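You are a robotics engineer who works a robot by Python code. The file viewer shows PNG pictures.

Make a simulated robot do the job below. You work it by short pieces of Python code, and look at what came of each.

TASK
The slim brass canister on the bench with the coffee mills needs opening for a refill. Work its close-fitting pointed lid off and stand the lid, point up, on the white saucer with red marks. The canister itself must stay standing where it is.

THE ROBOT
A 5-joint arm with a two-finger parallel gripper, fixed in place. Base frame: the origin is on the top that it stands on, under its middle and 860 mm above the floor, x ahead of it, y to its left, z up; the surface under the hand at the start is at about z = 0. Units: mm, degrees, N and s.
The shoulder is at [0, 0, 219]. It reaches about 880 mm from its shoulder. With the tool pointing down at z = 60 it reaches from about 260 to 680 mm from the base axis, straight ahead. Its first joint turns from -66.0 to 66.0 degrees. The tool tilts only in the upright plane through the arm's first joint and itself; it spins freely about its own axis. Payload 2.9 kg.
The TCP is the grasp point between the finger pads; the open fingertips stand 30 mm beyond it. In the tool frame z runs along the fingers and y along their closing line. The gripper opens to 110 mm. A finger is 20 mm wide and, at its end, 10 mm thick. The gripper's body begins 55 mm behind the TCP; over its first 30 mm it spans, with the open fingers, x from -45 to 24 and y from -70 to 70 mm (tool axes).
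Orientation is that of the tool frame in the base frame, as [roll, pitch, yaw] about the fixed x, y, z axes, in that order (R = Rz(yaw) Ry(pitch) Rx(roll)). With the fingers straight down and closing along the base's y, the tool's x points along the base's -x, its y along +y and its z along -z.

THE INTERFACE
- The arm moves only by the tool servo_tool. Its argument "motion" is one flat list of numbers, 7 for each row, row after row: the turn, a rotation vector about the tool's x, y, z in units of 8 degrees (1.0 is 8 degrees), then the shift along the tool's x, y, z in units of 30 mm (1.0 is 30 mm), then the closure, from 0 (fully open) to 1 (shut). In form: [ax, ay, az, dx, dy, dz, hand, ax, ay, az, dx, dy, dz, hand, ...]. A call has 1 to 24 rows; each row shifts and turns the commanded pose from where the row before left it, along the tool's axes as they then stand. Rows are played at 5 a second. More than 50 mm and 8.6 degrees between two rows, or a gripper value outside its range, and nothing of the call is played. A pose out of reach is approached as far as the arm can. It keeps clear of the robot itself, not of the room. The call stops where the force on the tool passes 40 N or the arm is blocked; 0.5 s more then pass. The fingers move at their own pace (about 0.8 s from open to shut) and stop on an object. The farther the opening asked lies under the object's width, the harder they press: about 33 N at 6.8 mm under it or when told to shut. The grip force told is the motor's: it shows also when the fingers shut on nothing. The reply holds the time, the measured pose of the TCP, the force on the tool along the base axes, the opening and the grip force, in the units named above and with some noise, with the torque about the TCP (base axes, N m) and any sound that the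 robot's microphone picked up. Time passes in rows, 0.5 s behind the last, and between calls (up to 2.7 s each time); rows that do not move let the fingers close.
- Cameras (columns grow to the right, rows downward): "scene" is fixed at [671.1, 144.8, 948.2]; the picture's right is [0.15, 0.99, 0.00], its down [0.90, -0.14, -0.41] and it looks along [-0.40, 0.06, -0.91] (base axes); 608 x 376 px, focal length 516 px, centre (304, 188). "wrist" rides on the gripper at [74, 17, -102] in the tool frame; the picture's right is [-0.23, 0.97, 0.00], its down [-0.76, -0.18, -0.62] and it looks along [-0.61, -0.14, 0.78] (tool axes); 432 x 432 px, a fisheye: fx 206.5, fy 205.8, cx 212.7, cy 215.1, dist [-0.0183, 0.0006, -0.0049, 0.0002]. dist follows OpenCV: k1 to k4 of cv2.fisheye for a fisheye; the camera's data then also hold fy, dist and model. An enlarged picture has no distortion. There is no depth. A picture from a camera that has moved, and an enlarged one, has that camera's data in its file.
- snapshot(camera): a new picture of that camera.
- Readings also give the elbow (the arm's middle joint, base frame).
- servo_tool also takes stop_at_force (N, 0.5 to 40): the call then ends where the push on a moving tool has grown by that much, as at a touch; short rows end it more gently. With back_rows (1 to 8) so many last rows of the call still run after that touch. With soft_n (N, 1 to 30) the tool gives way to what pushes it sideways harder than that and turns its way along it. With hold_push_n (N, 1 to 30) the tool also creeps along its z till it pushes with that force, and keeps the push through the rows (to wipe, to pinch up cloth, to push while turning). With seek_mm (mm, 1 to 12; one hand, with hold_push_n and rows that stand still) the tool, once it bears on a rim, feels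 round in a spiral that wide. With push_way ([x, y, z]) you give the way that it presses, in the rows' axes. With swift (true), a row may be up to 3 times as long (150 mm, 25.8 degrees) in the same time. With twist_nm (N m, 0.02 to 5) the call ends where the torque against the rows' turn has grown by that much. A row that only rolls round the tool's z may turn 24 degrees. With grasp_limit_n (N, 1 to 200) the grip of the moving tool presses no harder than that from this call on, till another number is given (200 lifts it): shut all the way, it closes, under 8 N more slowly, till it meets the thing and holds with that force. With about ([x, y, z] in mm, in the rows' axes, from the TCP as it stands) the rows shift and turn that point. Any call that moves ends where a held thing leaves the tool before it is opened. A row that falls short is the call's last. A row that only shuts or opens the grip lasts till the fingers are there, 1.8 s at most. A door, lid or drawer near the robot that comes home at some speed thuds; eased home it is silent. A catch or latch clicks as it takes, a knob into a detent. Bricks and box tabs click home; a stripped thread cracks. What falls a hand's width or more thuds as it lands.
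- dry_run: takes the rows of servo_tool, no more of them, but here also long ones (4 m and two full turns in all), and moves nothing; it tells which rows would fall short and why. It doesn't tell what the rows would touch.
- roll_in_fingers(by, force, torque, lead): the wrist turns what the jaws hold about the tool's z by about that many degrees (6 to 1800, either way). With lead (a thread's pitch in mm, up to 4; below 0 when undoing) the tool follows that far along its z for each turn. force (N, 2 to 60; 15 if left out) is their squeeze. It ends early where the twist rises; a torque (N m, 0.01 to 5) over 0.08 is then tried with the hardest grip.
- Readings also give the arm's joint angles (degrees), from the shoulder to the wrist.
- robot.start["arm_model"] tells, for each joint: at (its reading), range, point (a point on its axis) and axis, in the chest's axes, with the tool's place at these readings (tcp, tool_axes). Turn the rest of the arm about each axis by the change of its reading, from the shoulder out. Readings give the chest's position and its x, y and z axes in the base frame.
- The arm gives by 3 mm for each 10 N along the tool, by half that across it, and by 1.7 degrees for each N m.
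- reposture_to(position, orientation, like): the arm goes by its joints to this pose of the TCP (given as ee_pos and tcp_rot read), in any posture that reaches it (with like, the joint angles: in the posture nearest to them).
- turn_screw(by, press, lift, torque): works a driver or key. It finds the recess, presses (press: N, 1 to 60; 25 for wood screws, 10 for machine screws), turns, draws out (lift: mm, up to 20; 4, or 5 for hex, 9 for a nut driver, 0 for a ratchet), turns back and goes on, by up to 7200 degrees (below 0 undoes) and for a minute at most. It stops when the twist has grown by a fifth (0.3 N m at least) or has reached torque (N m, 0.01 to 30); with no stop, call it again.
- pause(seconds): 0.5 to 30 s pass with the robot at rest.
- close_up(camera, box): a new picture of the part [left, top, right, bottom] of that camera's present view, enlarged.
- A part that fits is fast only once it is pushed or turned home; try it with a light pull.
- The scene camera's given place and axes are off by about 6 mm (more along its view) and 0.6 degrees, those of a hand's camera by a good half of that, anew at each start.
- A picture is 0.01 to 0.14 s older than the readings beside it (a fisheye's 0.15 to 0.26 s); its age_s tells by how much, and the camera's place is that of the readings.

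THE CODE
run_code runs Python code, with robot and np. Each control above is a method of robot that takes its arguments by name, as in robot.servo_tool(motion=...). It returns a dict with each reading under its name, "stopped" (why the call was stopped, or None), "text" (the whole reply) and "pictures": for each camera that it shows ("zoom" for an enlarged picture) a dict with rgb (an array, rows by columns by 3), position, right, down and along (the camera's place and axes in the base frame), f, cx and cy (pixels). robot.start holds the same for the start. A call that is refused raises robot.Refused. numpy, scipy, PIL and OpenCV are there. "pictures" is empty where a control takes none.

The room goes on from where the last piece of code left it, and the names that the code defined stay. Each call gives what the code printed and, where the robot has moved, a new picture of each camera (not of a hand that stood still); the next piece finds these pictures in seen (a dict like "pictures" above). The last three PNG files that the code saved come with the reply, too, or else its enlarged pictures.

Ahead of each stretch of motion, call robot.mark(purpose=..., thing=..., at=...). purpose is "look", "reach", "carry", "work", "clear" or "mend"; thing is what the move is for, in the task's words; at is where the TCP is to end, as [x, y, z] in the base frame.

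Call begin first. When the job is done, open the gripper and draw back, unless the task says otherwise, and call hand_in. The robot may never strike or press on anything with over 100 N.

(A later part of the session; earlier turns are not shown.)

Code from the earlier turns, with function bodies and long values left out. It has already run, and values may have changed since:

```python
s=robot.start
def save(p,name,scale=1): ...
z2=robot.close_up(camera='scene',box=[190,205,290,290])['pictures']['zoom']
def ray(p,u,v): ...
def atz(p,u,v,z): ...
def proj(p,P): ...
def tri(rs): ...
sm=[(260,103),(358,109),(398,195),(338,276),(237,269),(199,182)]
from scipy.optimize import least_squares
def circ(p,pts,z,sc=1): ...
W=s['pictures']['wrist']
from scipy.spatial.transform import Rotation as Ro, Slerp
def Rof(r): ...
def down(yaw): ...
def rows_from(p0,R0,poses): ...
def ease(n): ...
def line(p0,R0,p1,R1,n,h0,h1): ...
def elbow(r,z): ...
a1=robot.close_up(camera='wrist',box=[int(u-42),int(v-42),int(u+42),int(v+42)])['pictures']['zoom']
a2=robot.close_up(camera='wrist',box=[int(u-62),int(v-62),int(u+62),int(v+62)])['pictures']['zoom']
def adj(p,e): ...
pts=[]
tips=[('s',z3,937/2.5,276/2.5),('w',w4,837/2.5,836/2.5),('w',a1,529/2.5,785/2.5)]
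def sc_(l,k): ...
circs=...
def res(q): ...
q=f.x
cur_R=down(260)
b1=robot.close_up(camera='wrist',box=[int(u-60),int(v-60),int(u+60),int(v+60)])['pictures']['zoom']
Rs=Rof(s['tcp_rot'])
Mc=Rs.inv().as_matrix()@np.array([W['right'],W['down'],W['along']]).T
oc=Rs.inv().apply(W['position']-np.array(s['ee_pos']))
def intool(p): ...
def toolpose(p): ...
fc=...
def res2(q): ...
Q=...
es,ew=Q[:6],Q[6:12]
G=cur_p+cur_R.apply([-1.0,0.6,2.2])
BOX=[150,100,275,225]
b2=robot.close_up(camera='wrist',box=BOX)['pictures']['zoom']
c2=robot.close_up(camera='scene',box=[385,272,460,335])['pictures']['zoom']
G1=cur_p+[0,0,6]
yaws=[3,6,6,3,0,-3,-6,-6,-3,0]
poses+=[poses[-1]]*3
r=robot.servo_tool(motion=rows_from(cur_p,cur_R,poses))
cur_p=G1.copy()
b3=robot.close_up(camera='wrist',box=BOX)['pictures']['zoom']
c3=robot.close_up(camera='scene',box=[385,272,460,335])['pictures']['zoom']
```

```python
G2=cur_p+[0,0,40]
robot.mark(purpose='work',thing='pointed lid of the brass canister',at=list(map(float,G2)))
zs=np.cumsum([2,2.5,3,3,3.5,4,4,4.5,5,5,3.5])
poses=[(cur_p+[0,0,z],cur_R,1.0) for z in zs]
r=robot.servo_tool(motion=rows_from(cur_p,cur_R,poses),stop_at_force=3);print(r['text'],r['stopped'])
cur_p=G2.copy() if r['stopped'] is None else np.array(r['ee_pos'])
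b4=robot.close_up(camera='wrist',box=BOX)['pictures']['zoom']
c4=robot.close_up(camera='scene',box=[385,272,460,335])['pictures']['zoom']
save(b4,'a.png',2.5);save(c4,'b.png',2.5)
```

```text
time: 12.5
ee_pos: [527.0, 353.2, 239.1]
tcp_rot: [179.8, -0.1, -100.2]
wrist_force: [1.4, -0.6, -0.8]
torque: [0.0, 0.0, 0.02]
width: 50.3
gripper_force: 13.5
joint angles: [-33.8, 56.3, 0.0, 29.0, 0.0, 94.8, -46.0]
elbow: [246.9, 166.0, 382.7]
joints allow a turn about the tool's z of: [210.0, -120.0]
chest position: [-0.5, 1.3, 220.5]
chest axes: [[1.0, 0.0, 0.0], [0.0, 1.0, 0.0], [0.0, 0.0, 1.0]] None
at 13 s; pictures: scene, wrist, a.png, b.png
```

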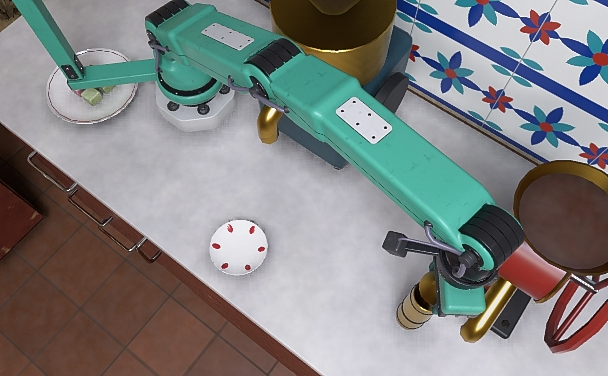

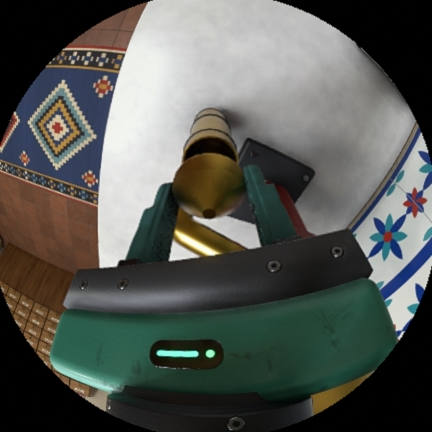

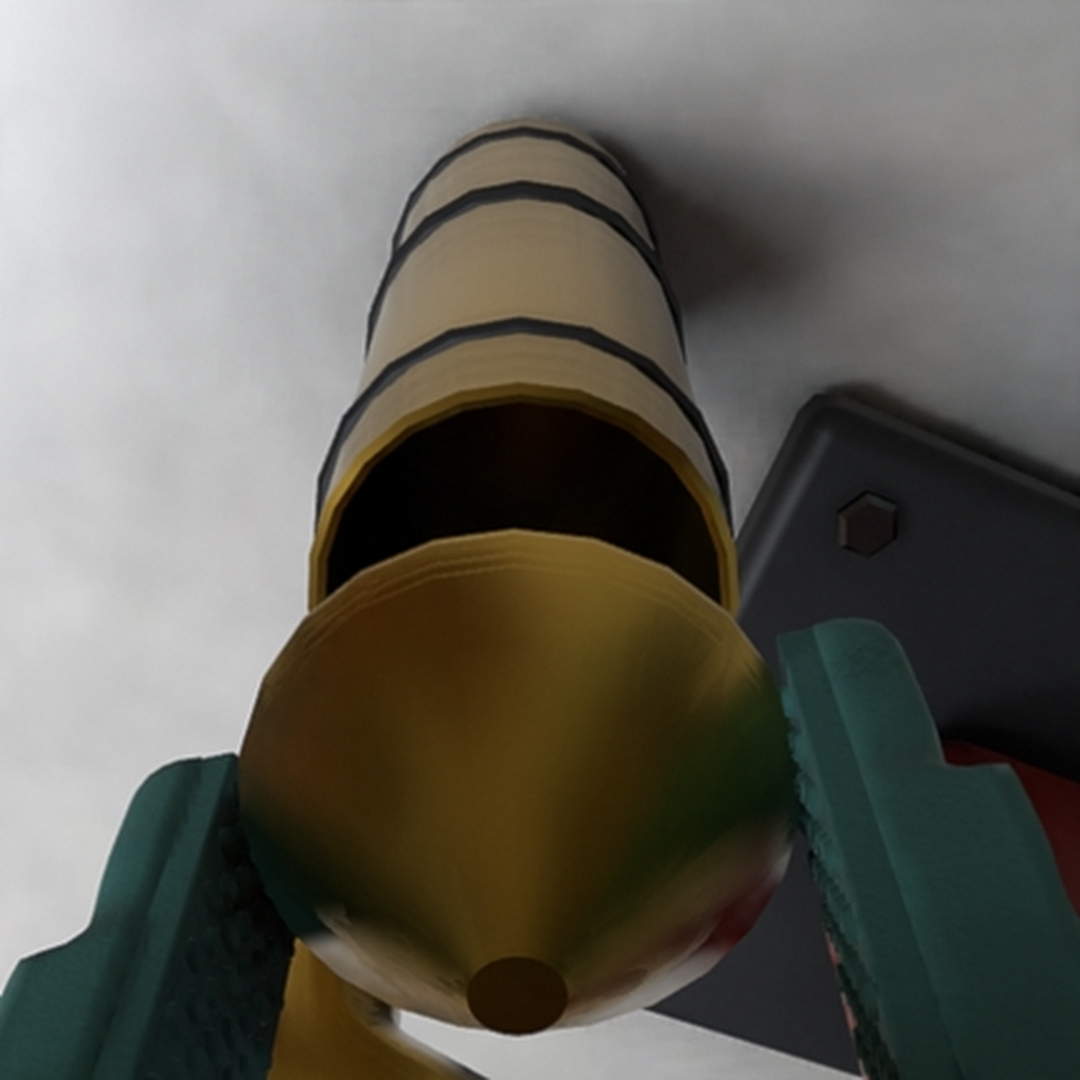

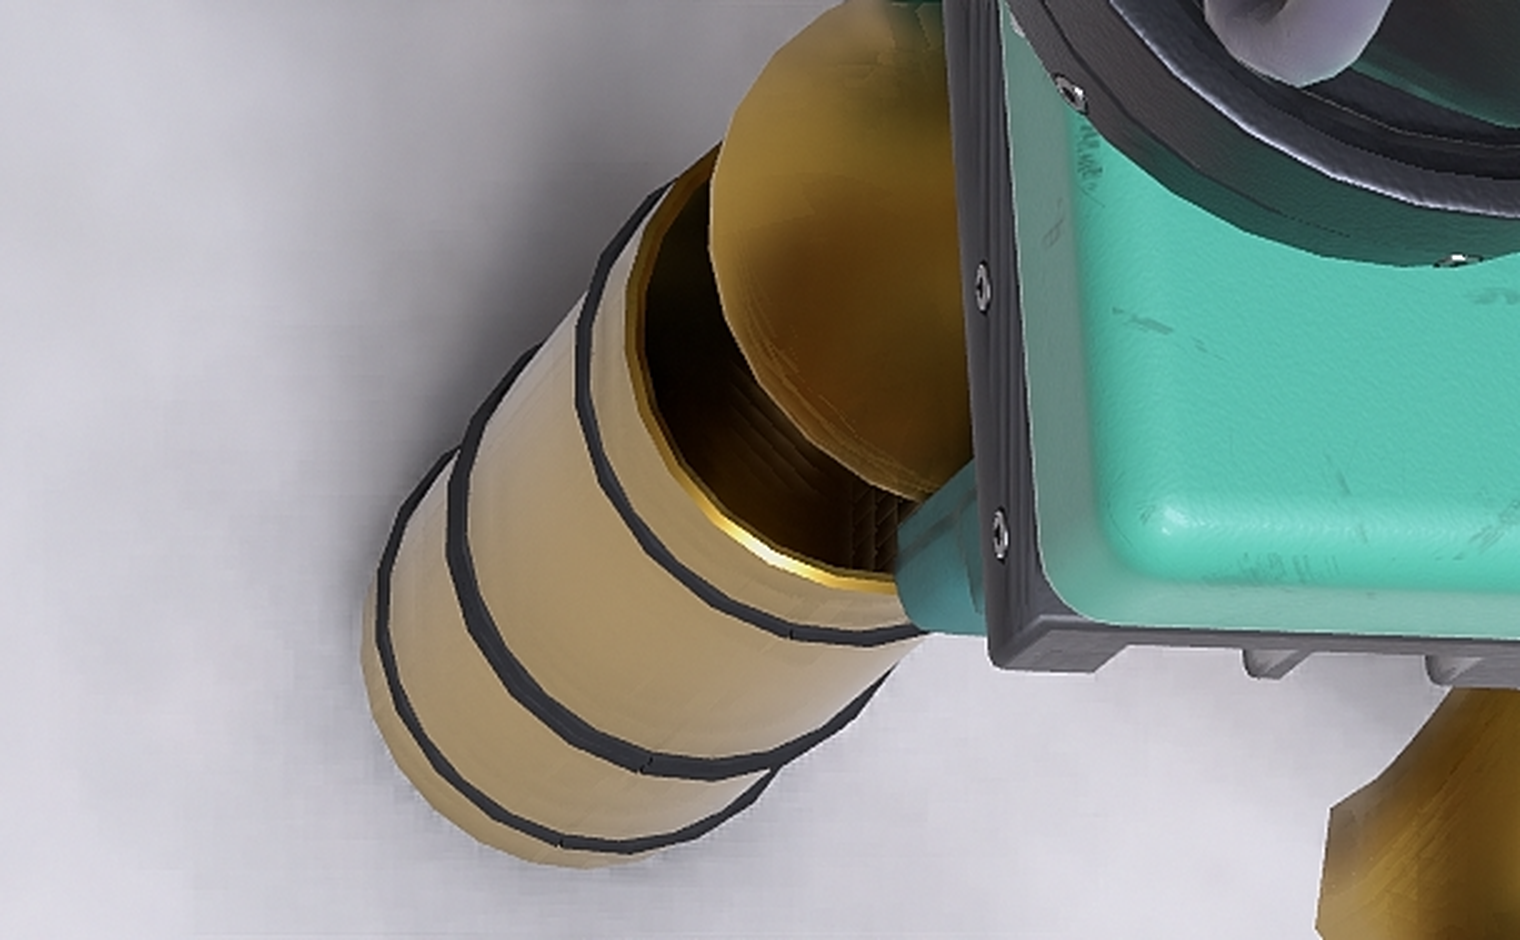

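```python
MP=np.array([tri([ray(adj(p,{'s':es,'w':ew}[k]),u,v) for k,p,u,v in ob])[0] for ob in pts]);SC=MP[:6].mean(0);print(SC)
T=np.array([SC[0],SC[1],75.])
robot.mark(purpose='carry',thing='pointed lid to the white saucer with red marks',at=list(map(float,T)))
n=19;t=np.arange(1,n+1)/n;t=0.2*t+0.8*(3*t**2-2*t**3)
P0=cur_p;P1=np.array([470,255,250.]);P2=np.array([T[0],T[1],215.])
poses=[((1-k)**3*P0+3*k*(1-k)**2*P1+3*k*k*(1-k)*P2+k**3*T,down(260-24*k),1.0) for k in t]
m=rows_from(cur_p,cur_R,poses);d=robot.dry_run(motion=m)['text'];print(d)
if d.startswith('every'):
    r=robot.servo_tool(motion=m);print(r['text'],r['stopped']);cur_p=T.copy();cur_R=down(236)
    b5=robot.close_up(camera='wrist',box=[130,95,295,260])['pictures']['zoom']
    c5=robot.close_up(camera='scene',box=[190,205,290,290])['pictures']['zoom']
    save(b5,'a.png',2.5);save(c5,'b.png',2.5)
```

```text
[359.11666667  59.61666667  13.48333333]
every row is in reach
time: 16.8
ee_pos: [359.4, 59.4, 75.2]
tcp_rot: [-180.0, 0.0, -123.8]
wrist_force: [-0.1, -0.4, 0.9]
torque: [0.01, 0.0, 0.03]
width: 50.3
gripper_force: 13.4
joint angles: [-9.3, 19.0, 0.0, 124.5, 0.0, 36.5, -46.8]
elbow: [137.5, 20.1, 532.9]
joints allow a turn about the tool's z of: [210.0, -120.0]
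chest position: [-0.5, 1.3, 220.5]
chest axes: [[1.0, 0.0, 0.0], [0.0, 1.0, 0.0], [0.0, 0.0, 1.0]] None
at 17 s; pictures: scene, wrist, a.png, b.png
```

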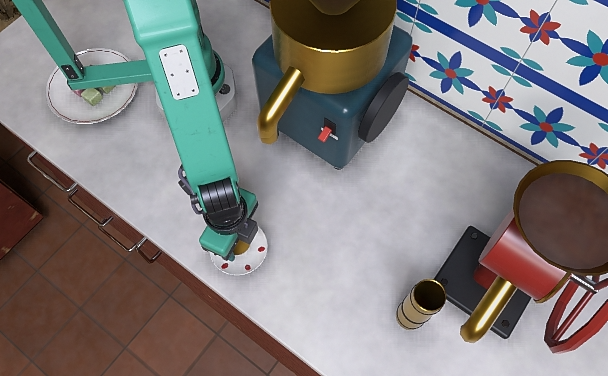

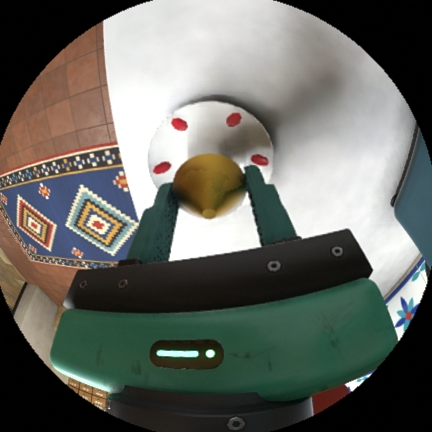

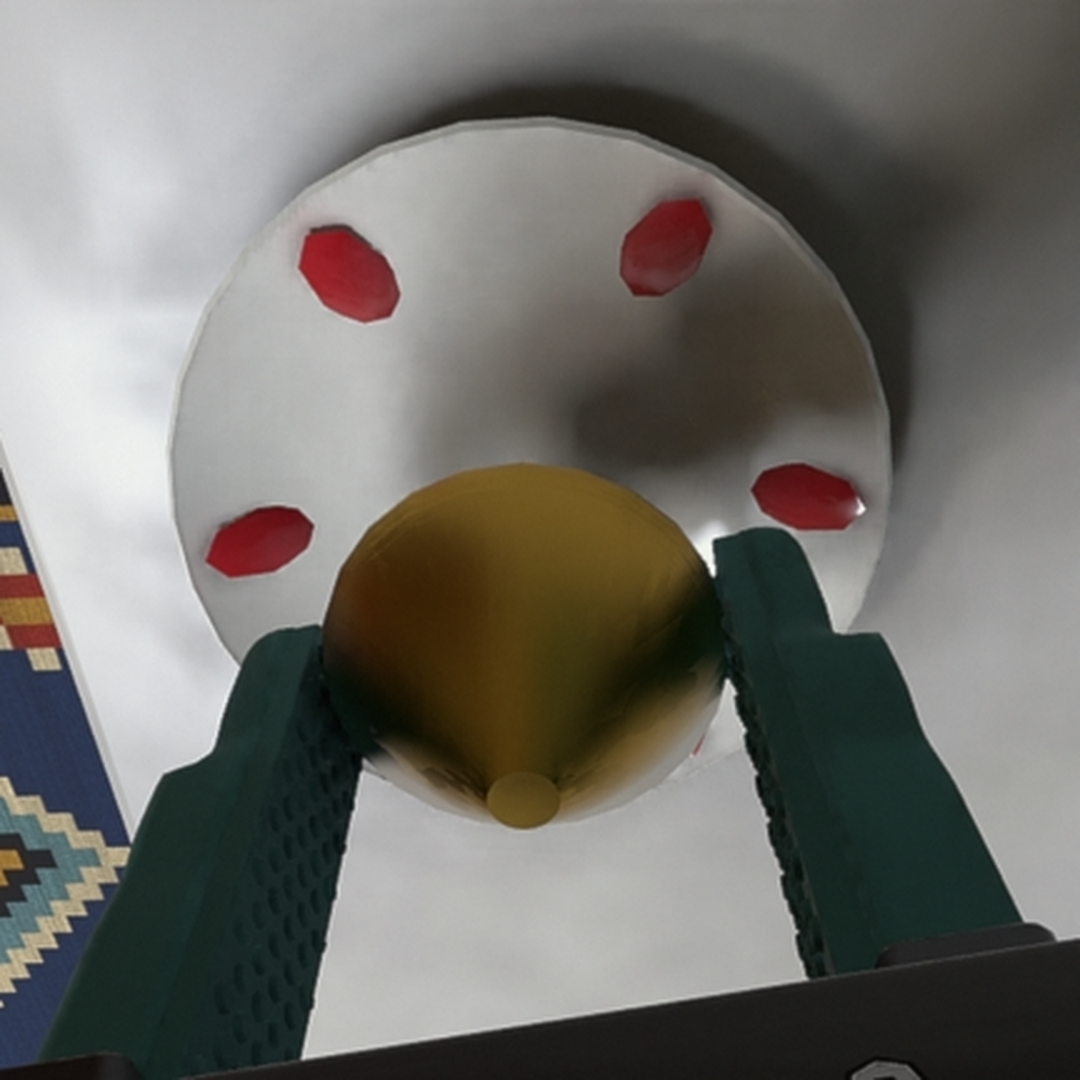

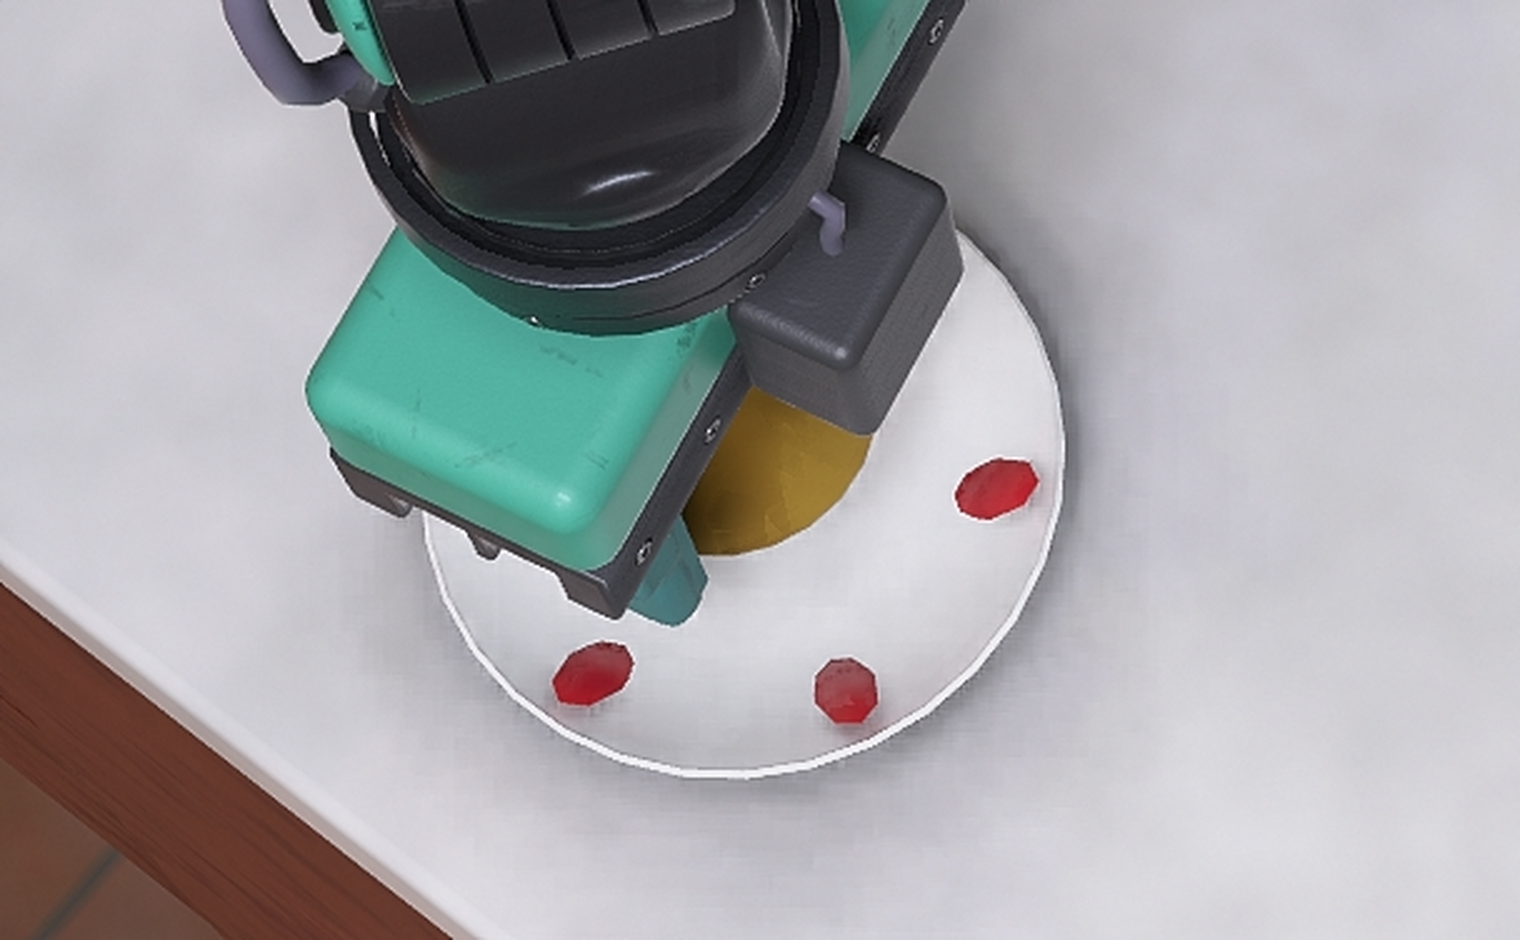

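```python
rim=[(238,662),(195,590),(168,460),(178,375),(208,303),(305,190),(385,145),(465,121),(550,117),(635,131),(712,163),(780,212),(835,275),(872,345),(890,420),(887,520),(868,595)]
B5=adj(b5,ew)
for z in(12,15,18,21): print(z,circ(B5,rim,z,2.5))
rs=[(169,190),(185,135),(235,82),(300,65),(370,85),(412,135),(426,185),(410,245),(355,297),(290,311),(220,290),(180,243)]
for z in(12,15,18,21): print(z,circ(adj(z2,es),rs,z))
mk=[(260,541),(349,274),(665,247),(808,497)]
for z in(10,13,16): print('marks',z,circ(B5,mk,z,2.5),circ(adj(z2,es),sm,z))
tp,tR=toolpose(b5);print(tp,'lid tip',atz(B5,523/2.5,800/2.5,tp[2]+Q[14]-toolpose(b2)[0][2]))
```

```text
12 (array([360.7,  57.7,  55.2]), np.float64(0.37))
15 (array([359.7,  56.8,  54.2]), np.float64(0.37))
18 (array([358.7,  55.9,  53.1]), np.float64(0.36))
21 (array([357.7,  54.9,  52.1]), np.float64(0.35))
12 (array([357.6,  59.1,  54.8]), np.float64(1.35))
15 (array([358.6,  59.4,  54.6]), np.float64(1.35))
18 (array([359.6,  59.7,  54.5]), np.float64(1.34))
21 (array([360.6,  59.9,  54.3]), np.float64(1.34))
marks 10 (array([360. ,  56.8,  43. ]), np.float64(0.11)) (array([357.9,  59.4,  43. ]), np.float64(0.13))
marks 13 (array([359. ,  55.9,  42.2]), np.float64(0.11)) (array([358.9,  59.7,  42.8]), np.float64(0.13))
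marks 16 (array([358.1,  55. ,  41.4]), np.float64(0.11)) (array([359.9,  60. ,  42.7]), np.float64(0.13))
[360.8630168   57.30690168  75.44564929] lid tip [362.23747953  57.8952323   77.84090638]
at 17 s; pictures: none, as the robot has not moved
```

```python
T2=cur_p+[-2,-0.8,0]
robot.mark(purpose='carry',thing='pointed lid to the white saucer with red marks',at=[float(T2[0]),float(T2[1]),38.0])
zs=75-np.cumsum([4,5,5,5,4,3,2]+[1.3]*13)
poses=[(np.array([*(cur_p[:2]+(T2-cur_p)[:2]*min(1,(i+1)/4)),z]),cur_R,1.0) for i,z in enumerate(zs)]
r=robot.servo_tool(motion=rows_from(cur_p,cur_R,poses),stop_at_force=2.5);print(r['text'],r['stopped'])
b6=robot.close_up(camera='wrist',box=[130,95,295,260])['pictures']['zoom']
c6=robot.close_up(camera='scene',box=[200,212,280,280])['pictures']['zoom']
print(toolpose(b6)[0])
save(b6,'a.png',2.5);save(c6,'b.png',2.5)
```

```text
time: 20.5
ee_pos: [357.5, 59.1, 38.2]
tcp_rot: [-180.0, 0.0, -123.8]
wrist_force: [1.1, 0.7, -0.3]
torque: [0.06, 0.01, -0.02]
width: 50.3
gripper_force: 13.3
joint angles: [-9.3, 24.0, 0.0, 125.4, 0.0, 30.6, -46.9]
elbow: [158.5, 26.7, 520.9]
joints allow a turn about the tool's z of: [210.0, -120.0]
chest position: [-0.5, 1.3, 220.5]
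chest axes: [[1.0, 0.0, 0.0], [0.0, 1.0, 0.0], [0.0, 0.0, 1.0]]
stopped in row 16: the force on the tool changed by as much as was asked; the commanded pose now lies on the row's line, as far along as the tool got stopped in row 16: the force on the tool changed by as much as was asked; the commanded pose now lies on the row's line, as far along as the tool got
[357.65454331  57.27966422  39.63296101]
at 20 s; pictures: scene, wrist, a.png, b.png
```

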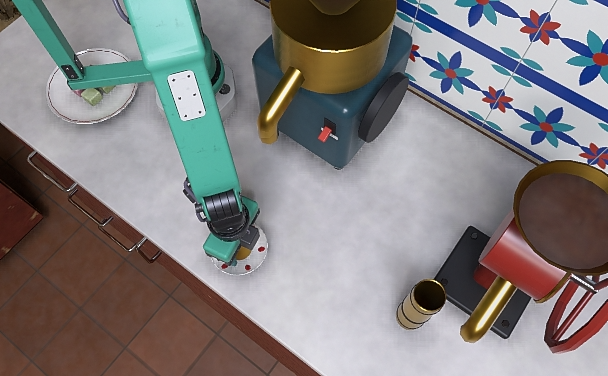

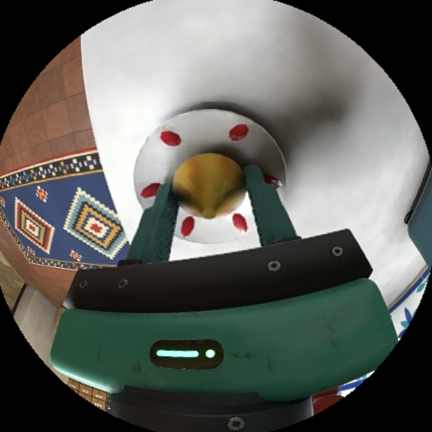

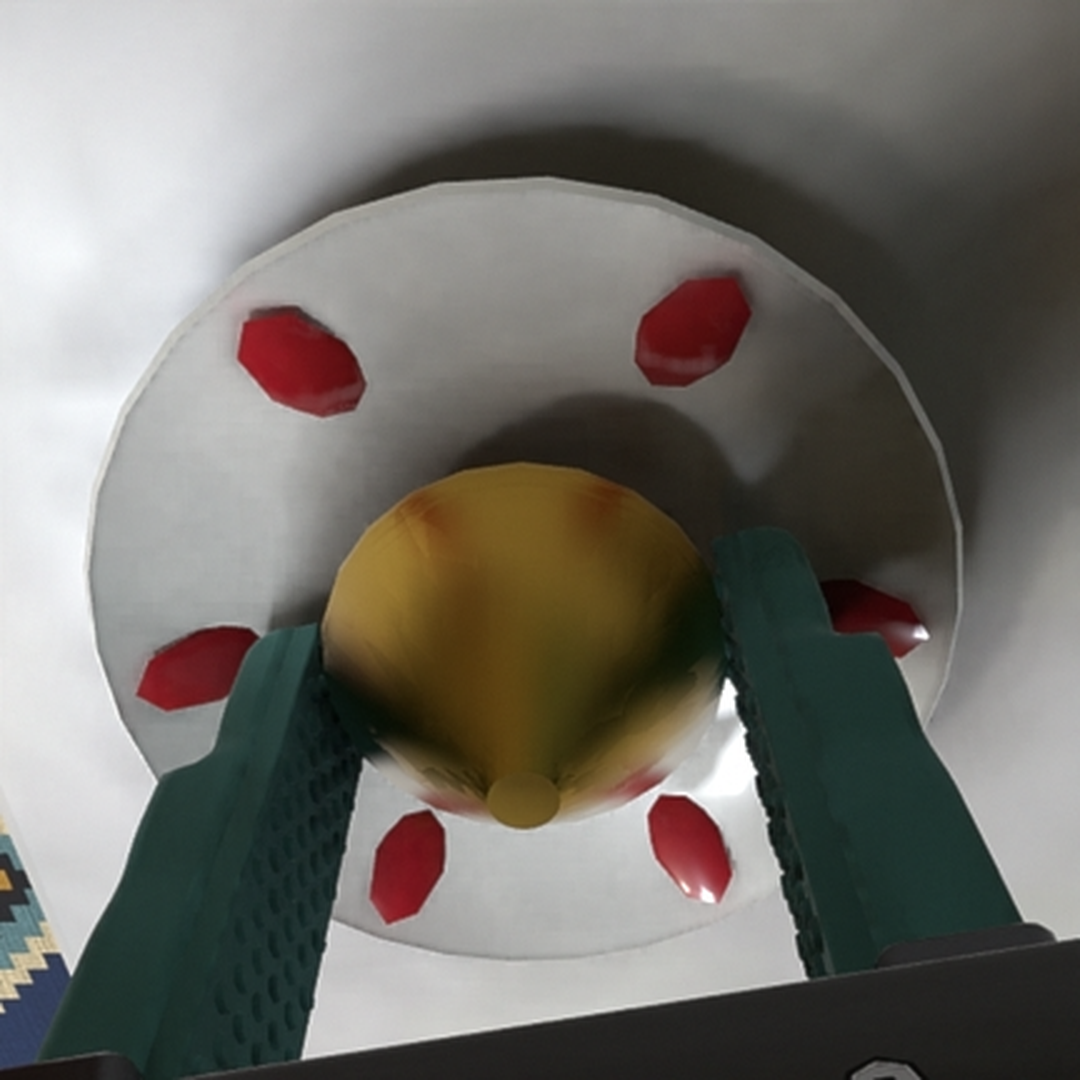

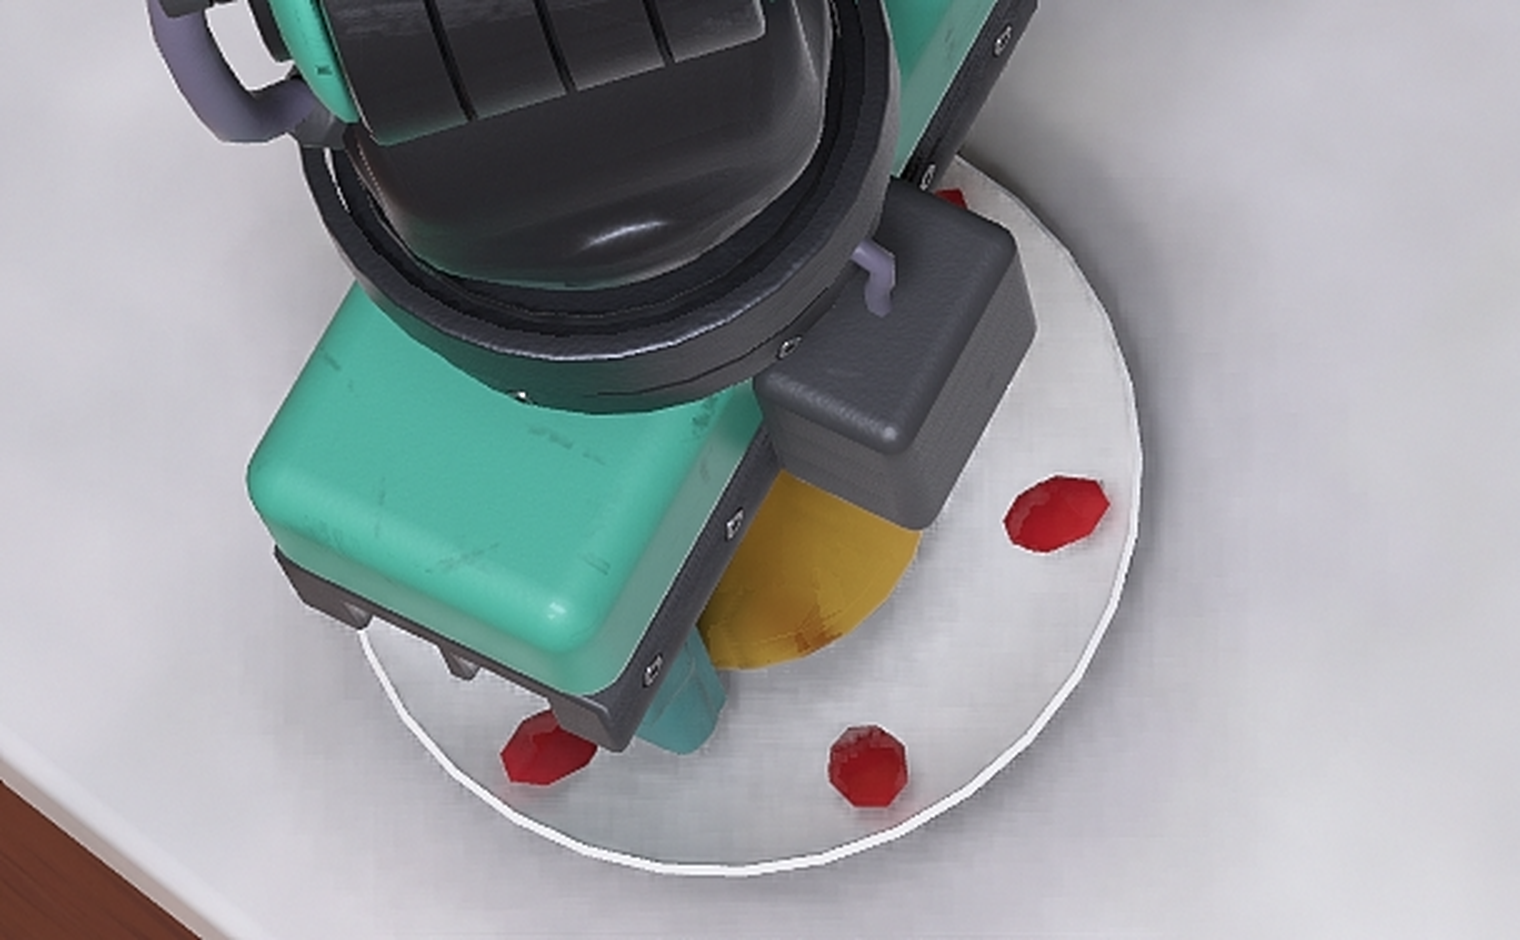

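```python
cur_p=np.array(r['ee_pos'])
E=cur_p+[-15,-10,130]
robot.mark(purpose='clear',thing='pointed lid on the white saucer with red marks',at=list(map(float,E)))
poses=[(cur_p,cur_R,0.48),(cur_p,cur_R,0.48)]
for dz,k,h in[(3,0,0.48),(9,0,0.45),(19,0,0.38),(33,0,0.3),(51,0.05,0.2),(73,0.25,0.1),(96,0.55,0.0),(116,0.82,0.0),(130,1,0.0)]:
    poses.append((cur_p+[-15*k,-10*k,dz],cur_R,h))
r=robot.servo_tool(motion=rows_from(cur_p,cur_R,poses));print(r['text'],r['stopped'])
W7=robot.snapshot(camera='wrist')['pictures']['wrist'];u,v=proj(W7,[359,58,15])[0]
b7=robot.close_up(camera='wrist',box=[int(u-50),int(v-50),int(u+50),int(v+50)])['pictures']['zoom']
c7=robot.close_up(camera='scene',box=[200,212,280,280])['pictures']['zoom']
c8=robot.close_up(camera='scene',box=[385,272,460,335])['pictures']['zoom']
save(b7,'a.png',2);save(c7,'b.png',2);save(c8,'c.png',2.5)
```

```text
time: 23.4
ee_pos: [342.9, 49.3, 168.7]
tcp_rot: [-179.9, 0.1, -123.8]
wrist_force: [0.2, -0.4, -1.0]
torque: [-0.01, -0.03, -0.04]
width: 109.9
gripper_force: 0.1
joint angles: [-8.3, 5.2, 0.0, 122.7, 0.0, 52.0, -47.8]
elbow: [59.7, 8.6, 553.3]
joints allow a turn about the tool's z of: [220.0, -120.0]
chest position: [-0.5, 1.3, 220.5]
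chest axes: [[1.0, 0.0, 0.0], [0.0, 1.0, 0.0], [0.0, 0.0, 1.0]] None
at 23 s; pictures: scene, wrist, a.png, b.png, c.png
```

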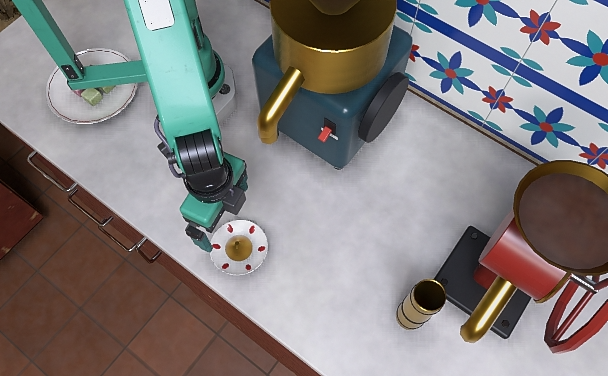

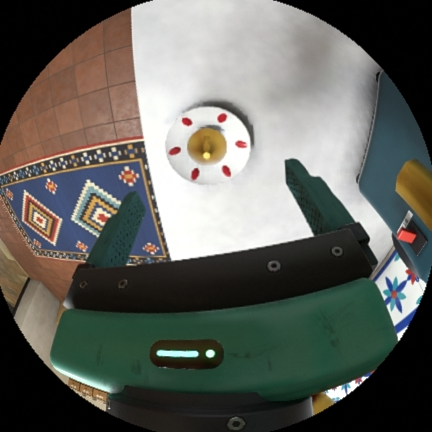

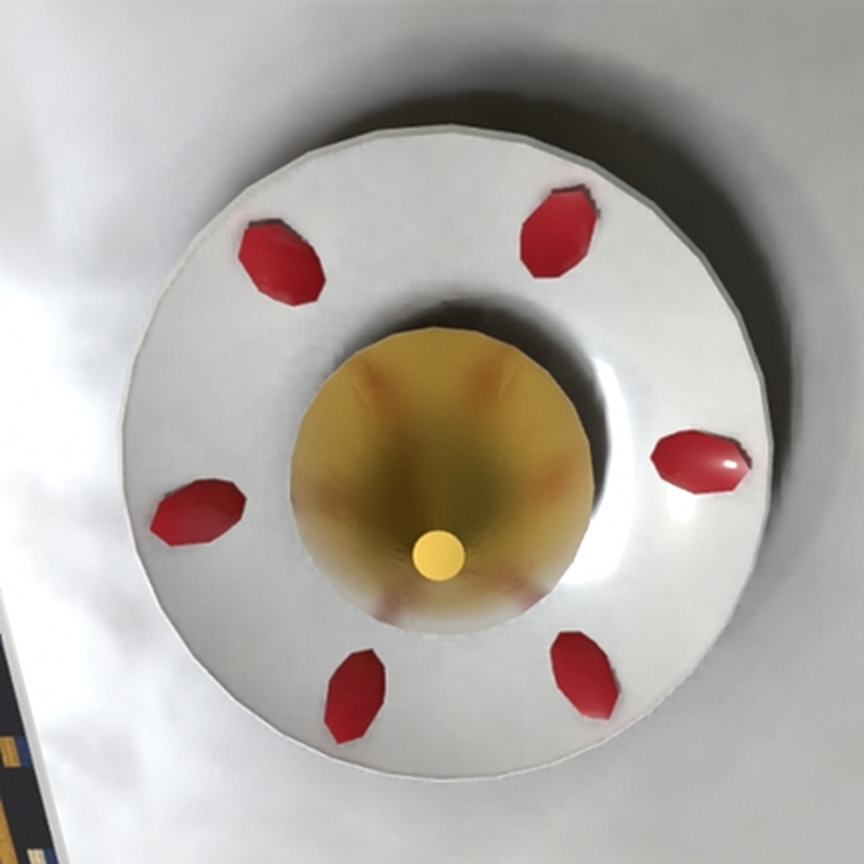

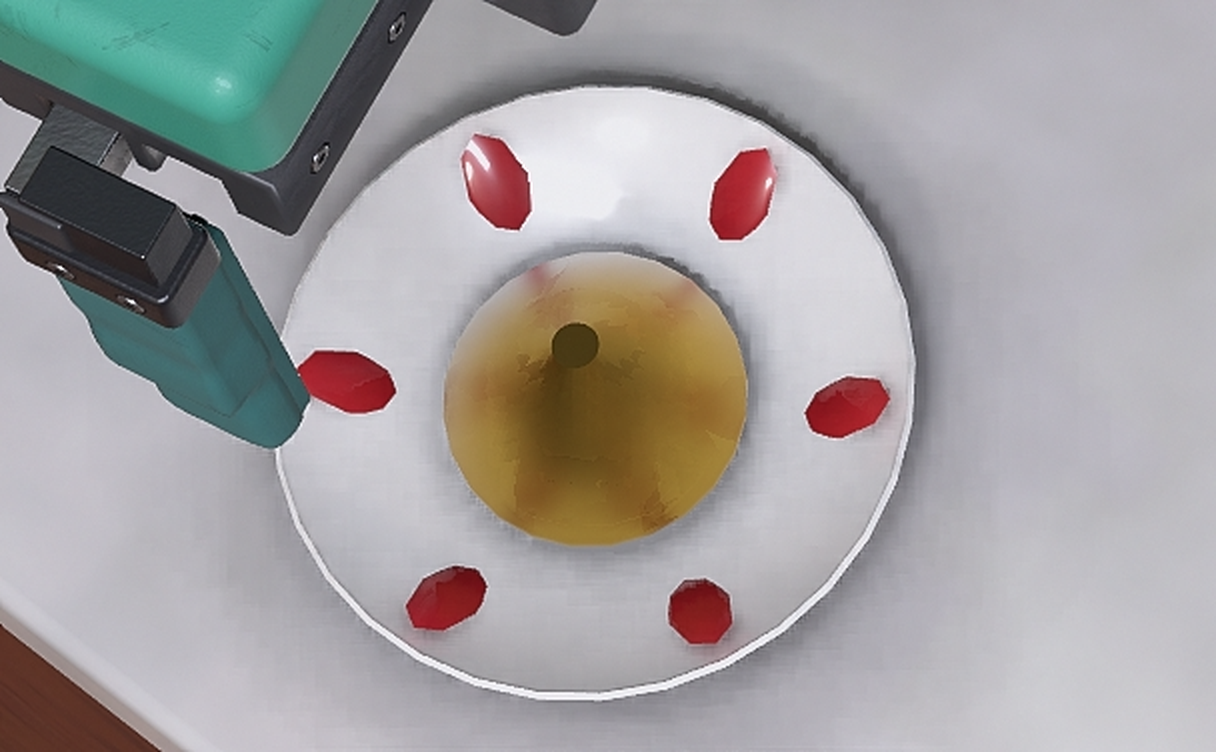

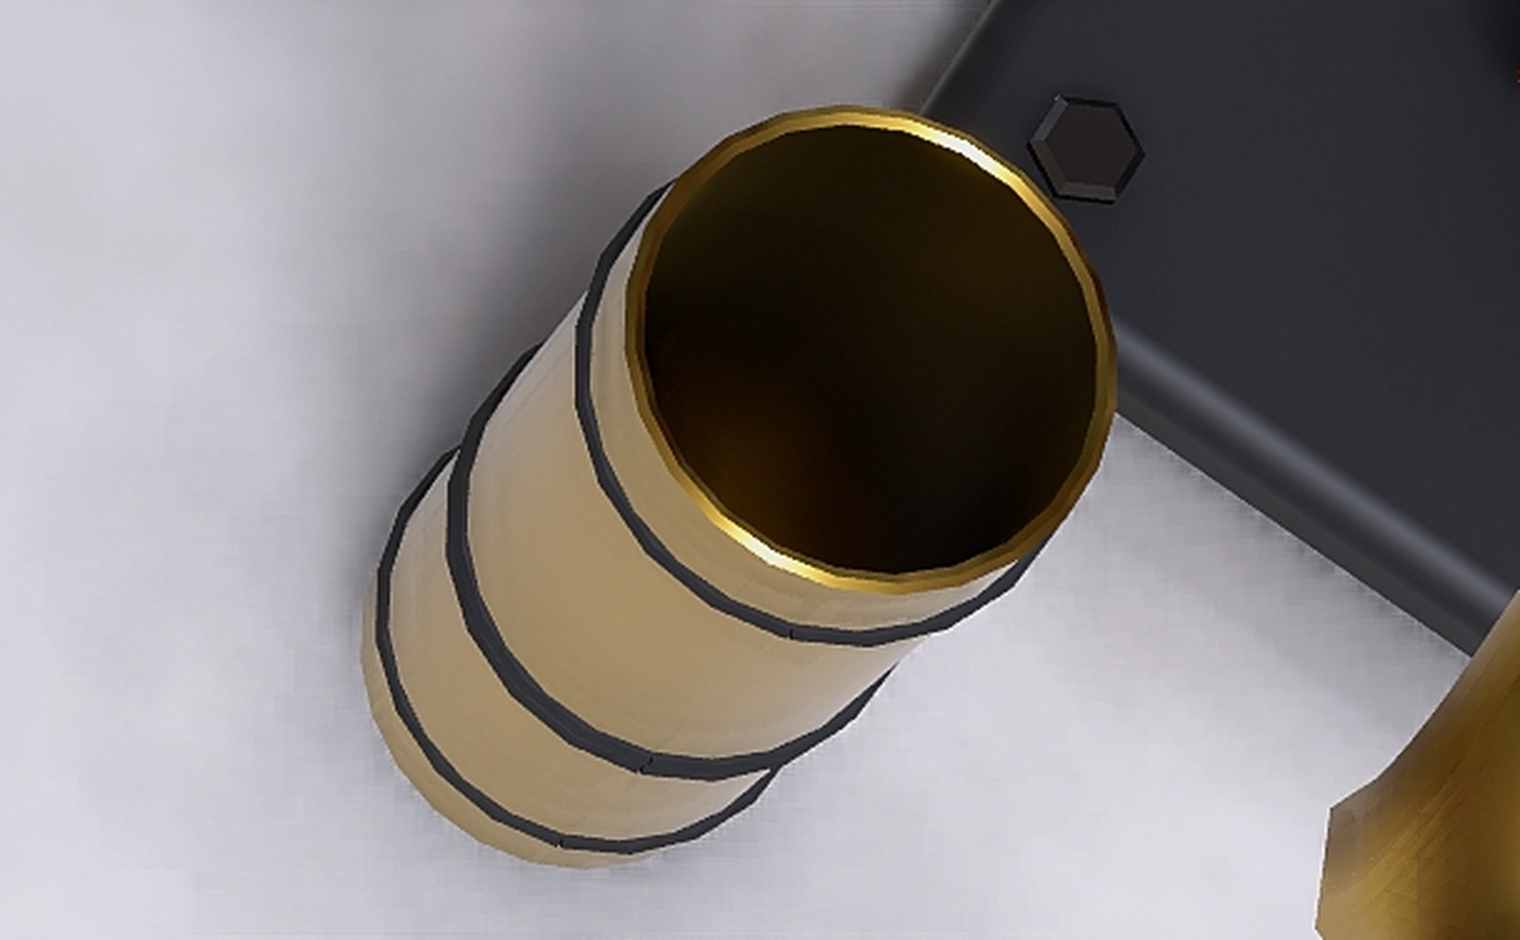

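Request:
hand_in()

```text
Handed in.
```

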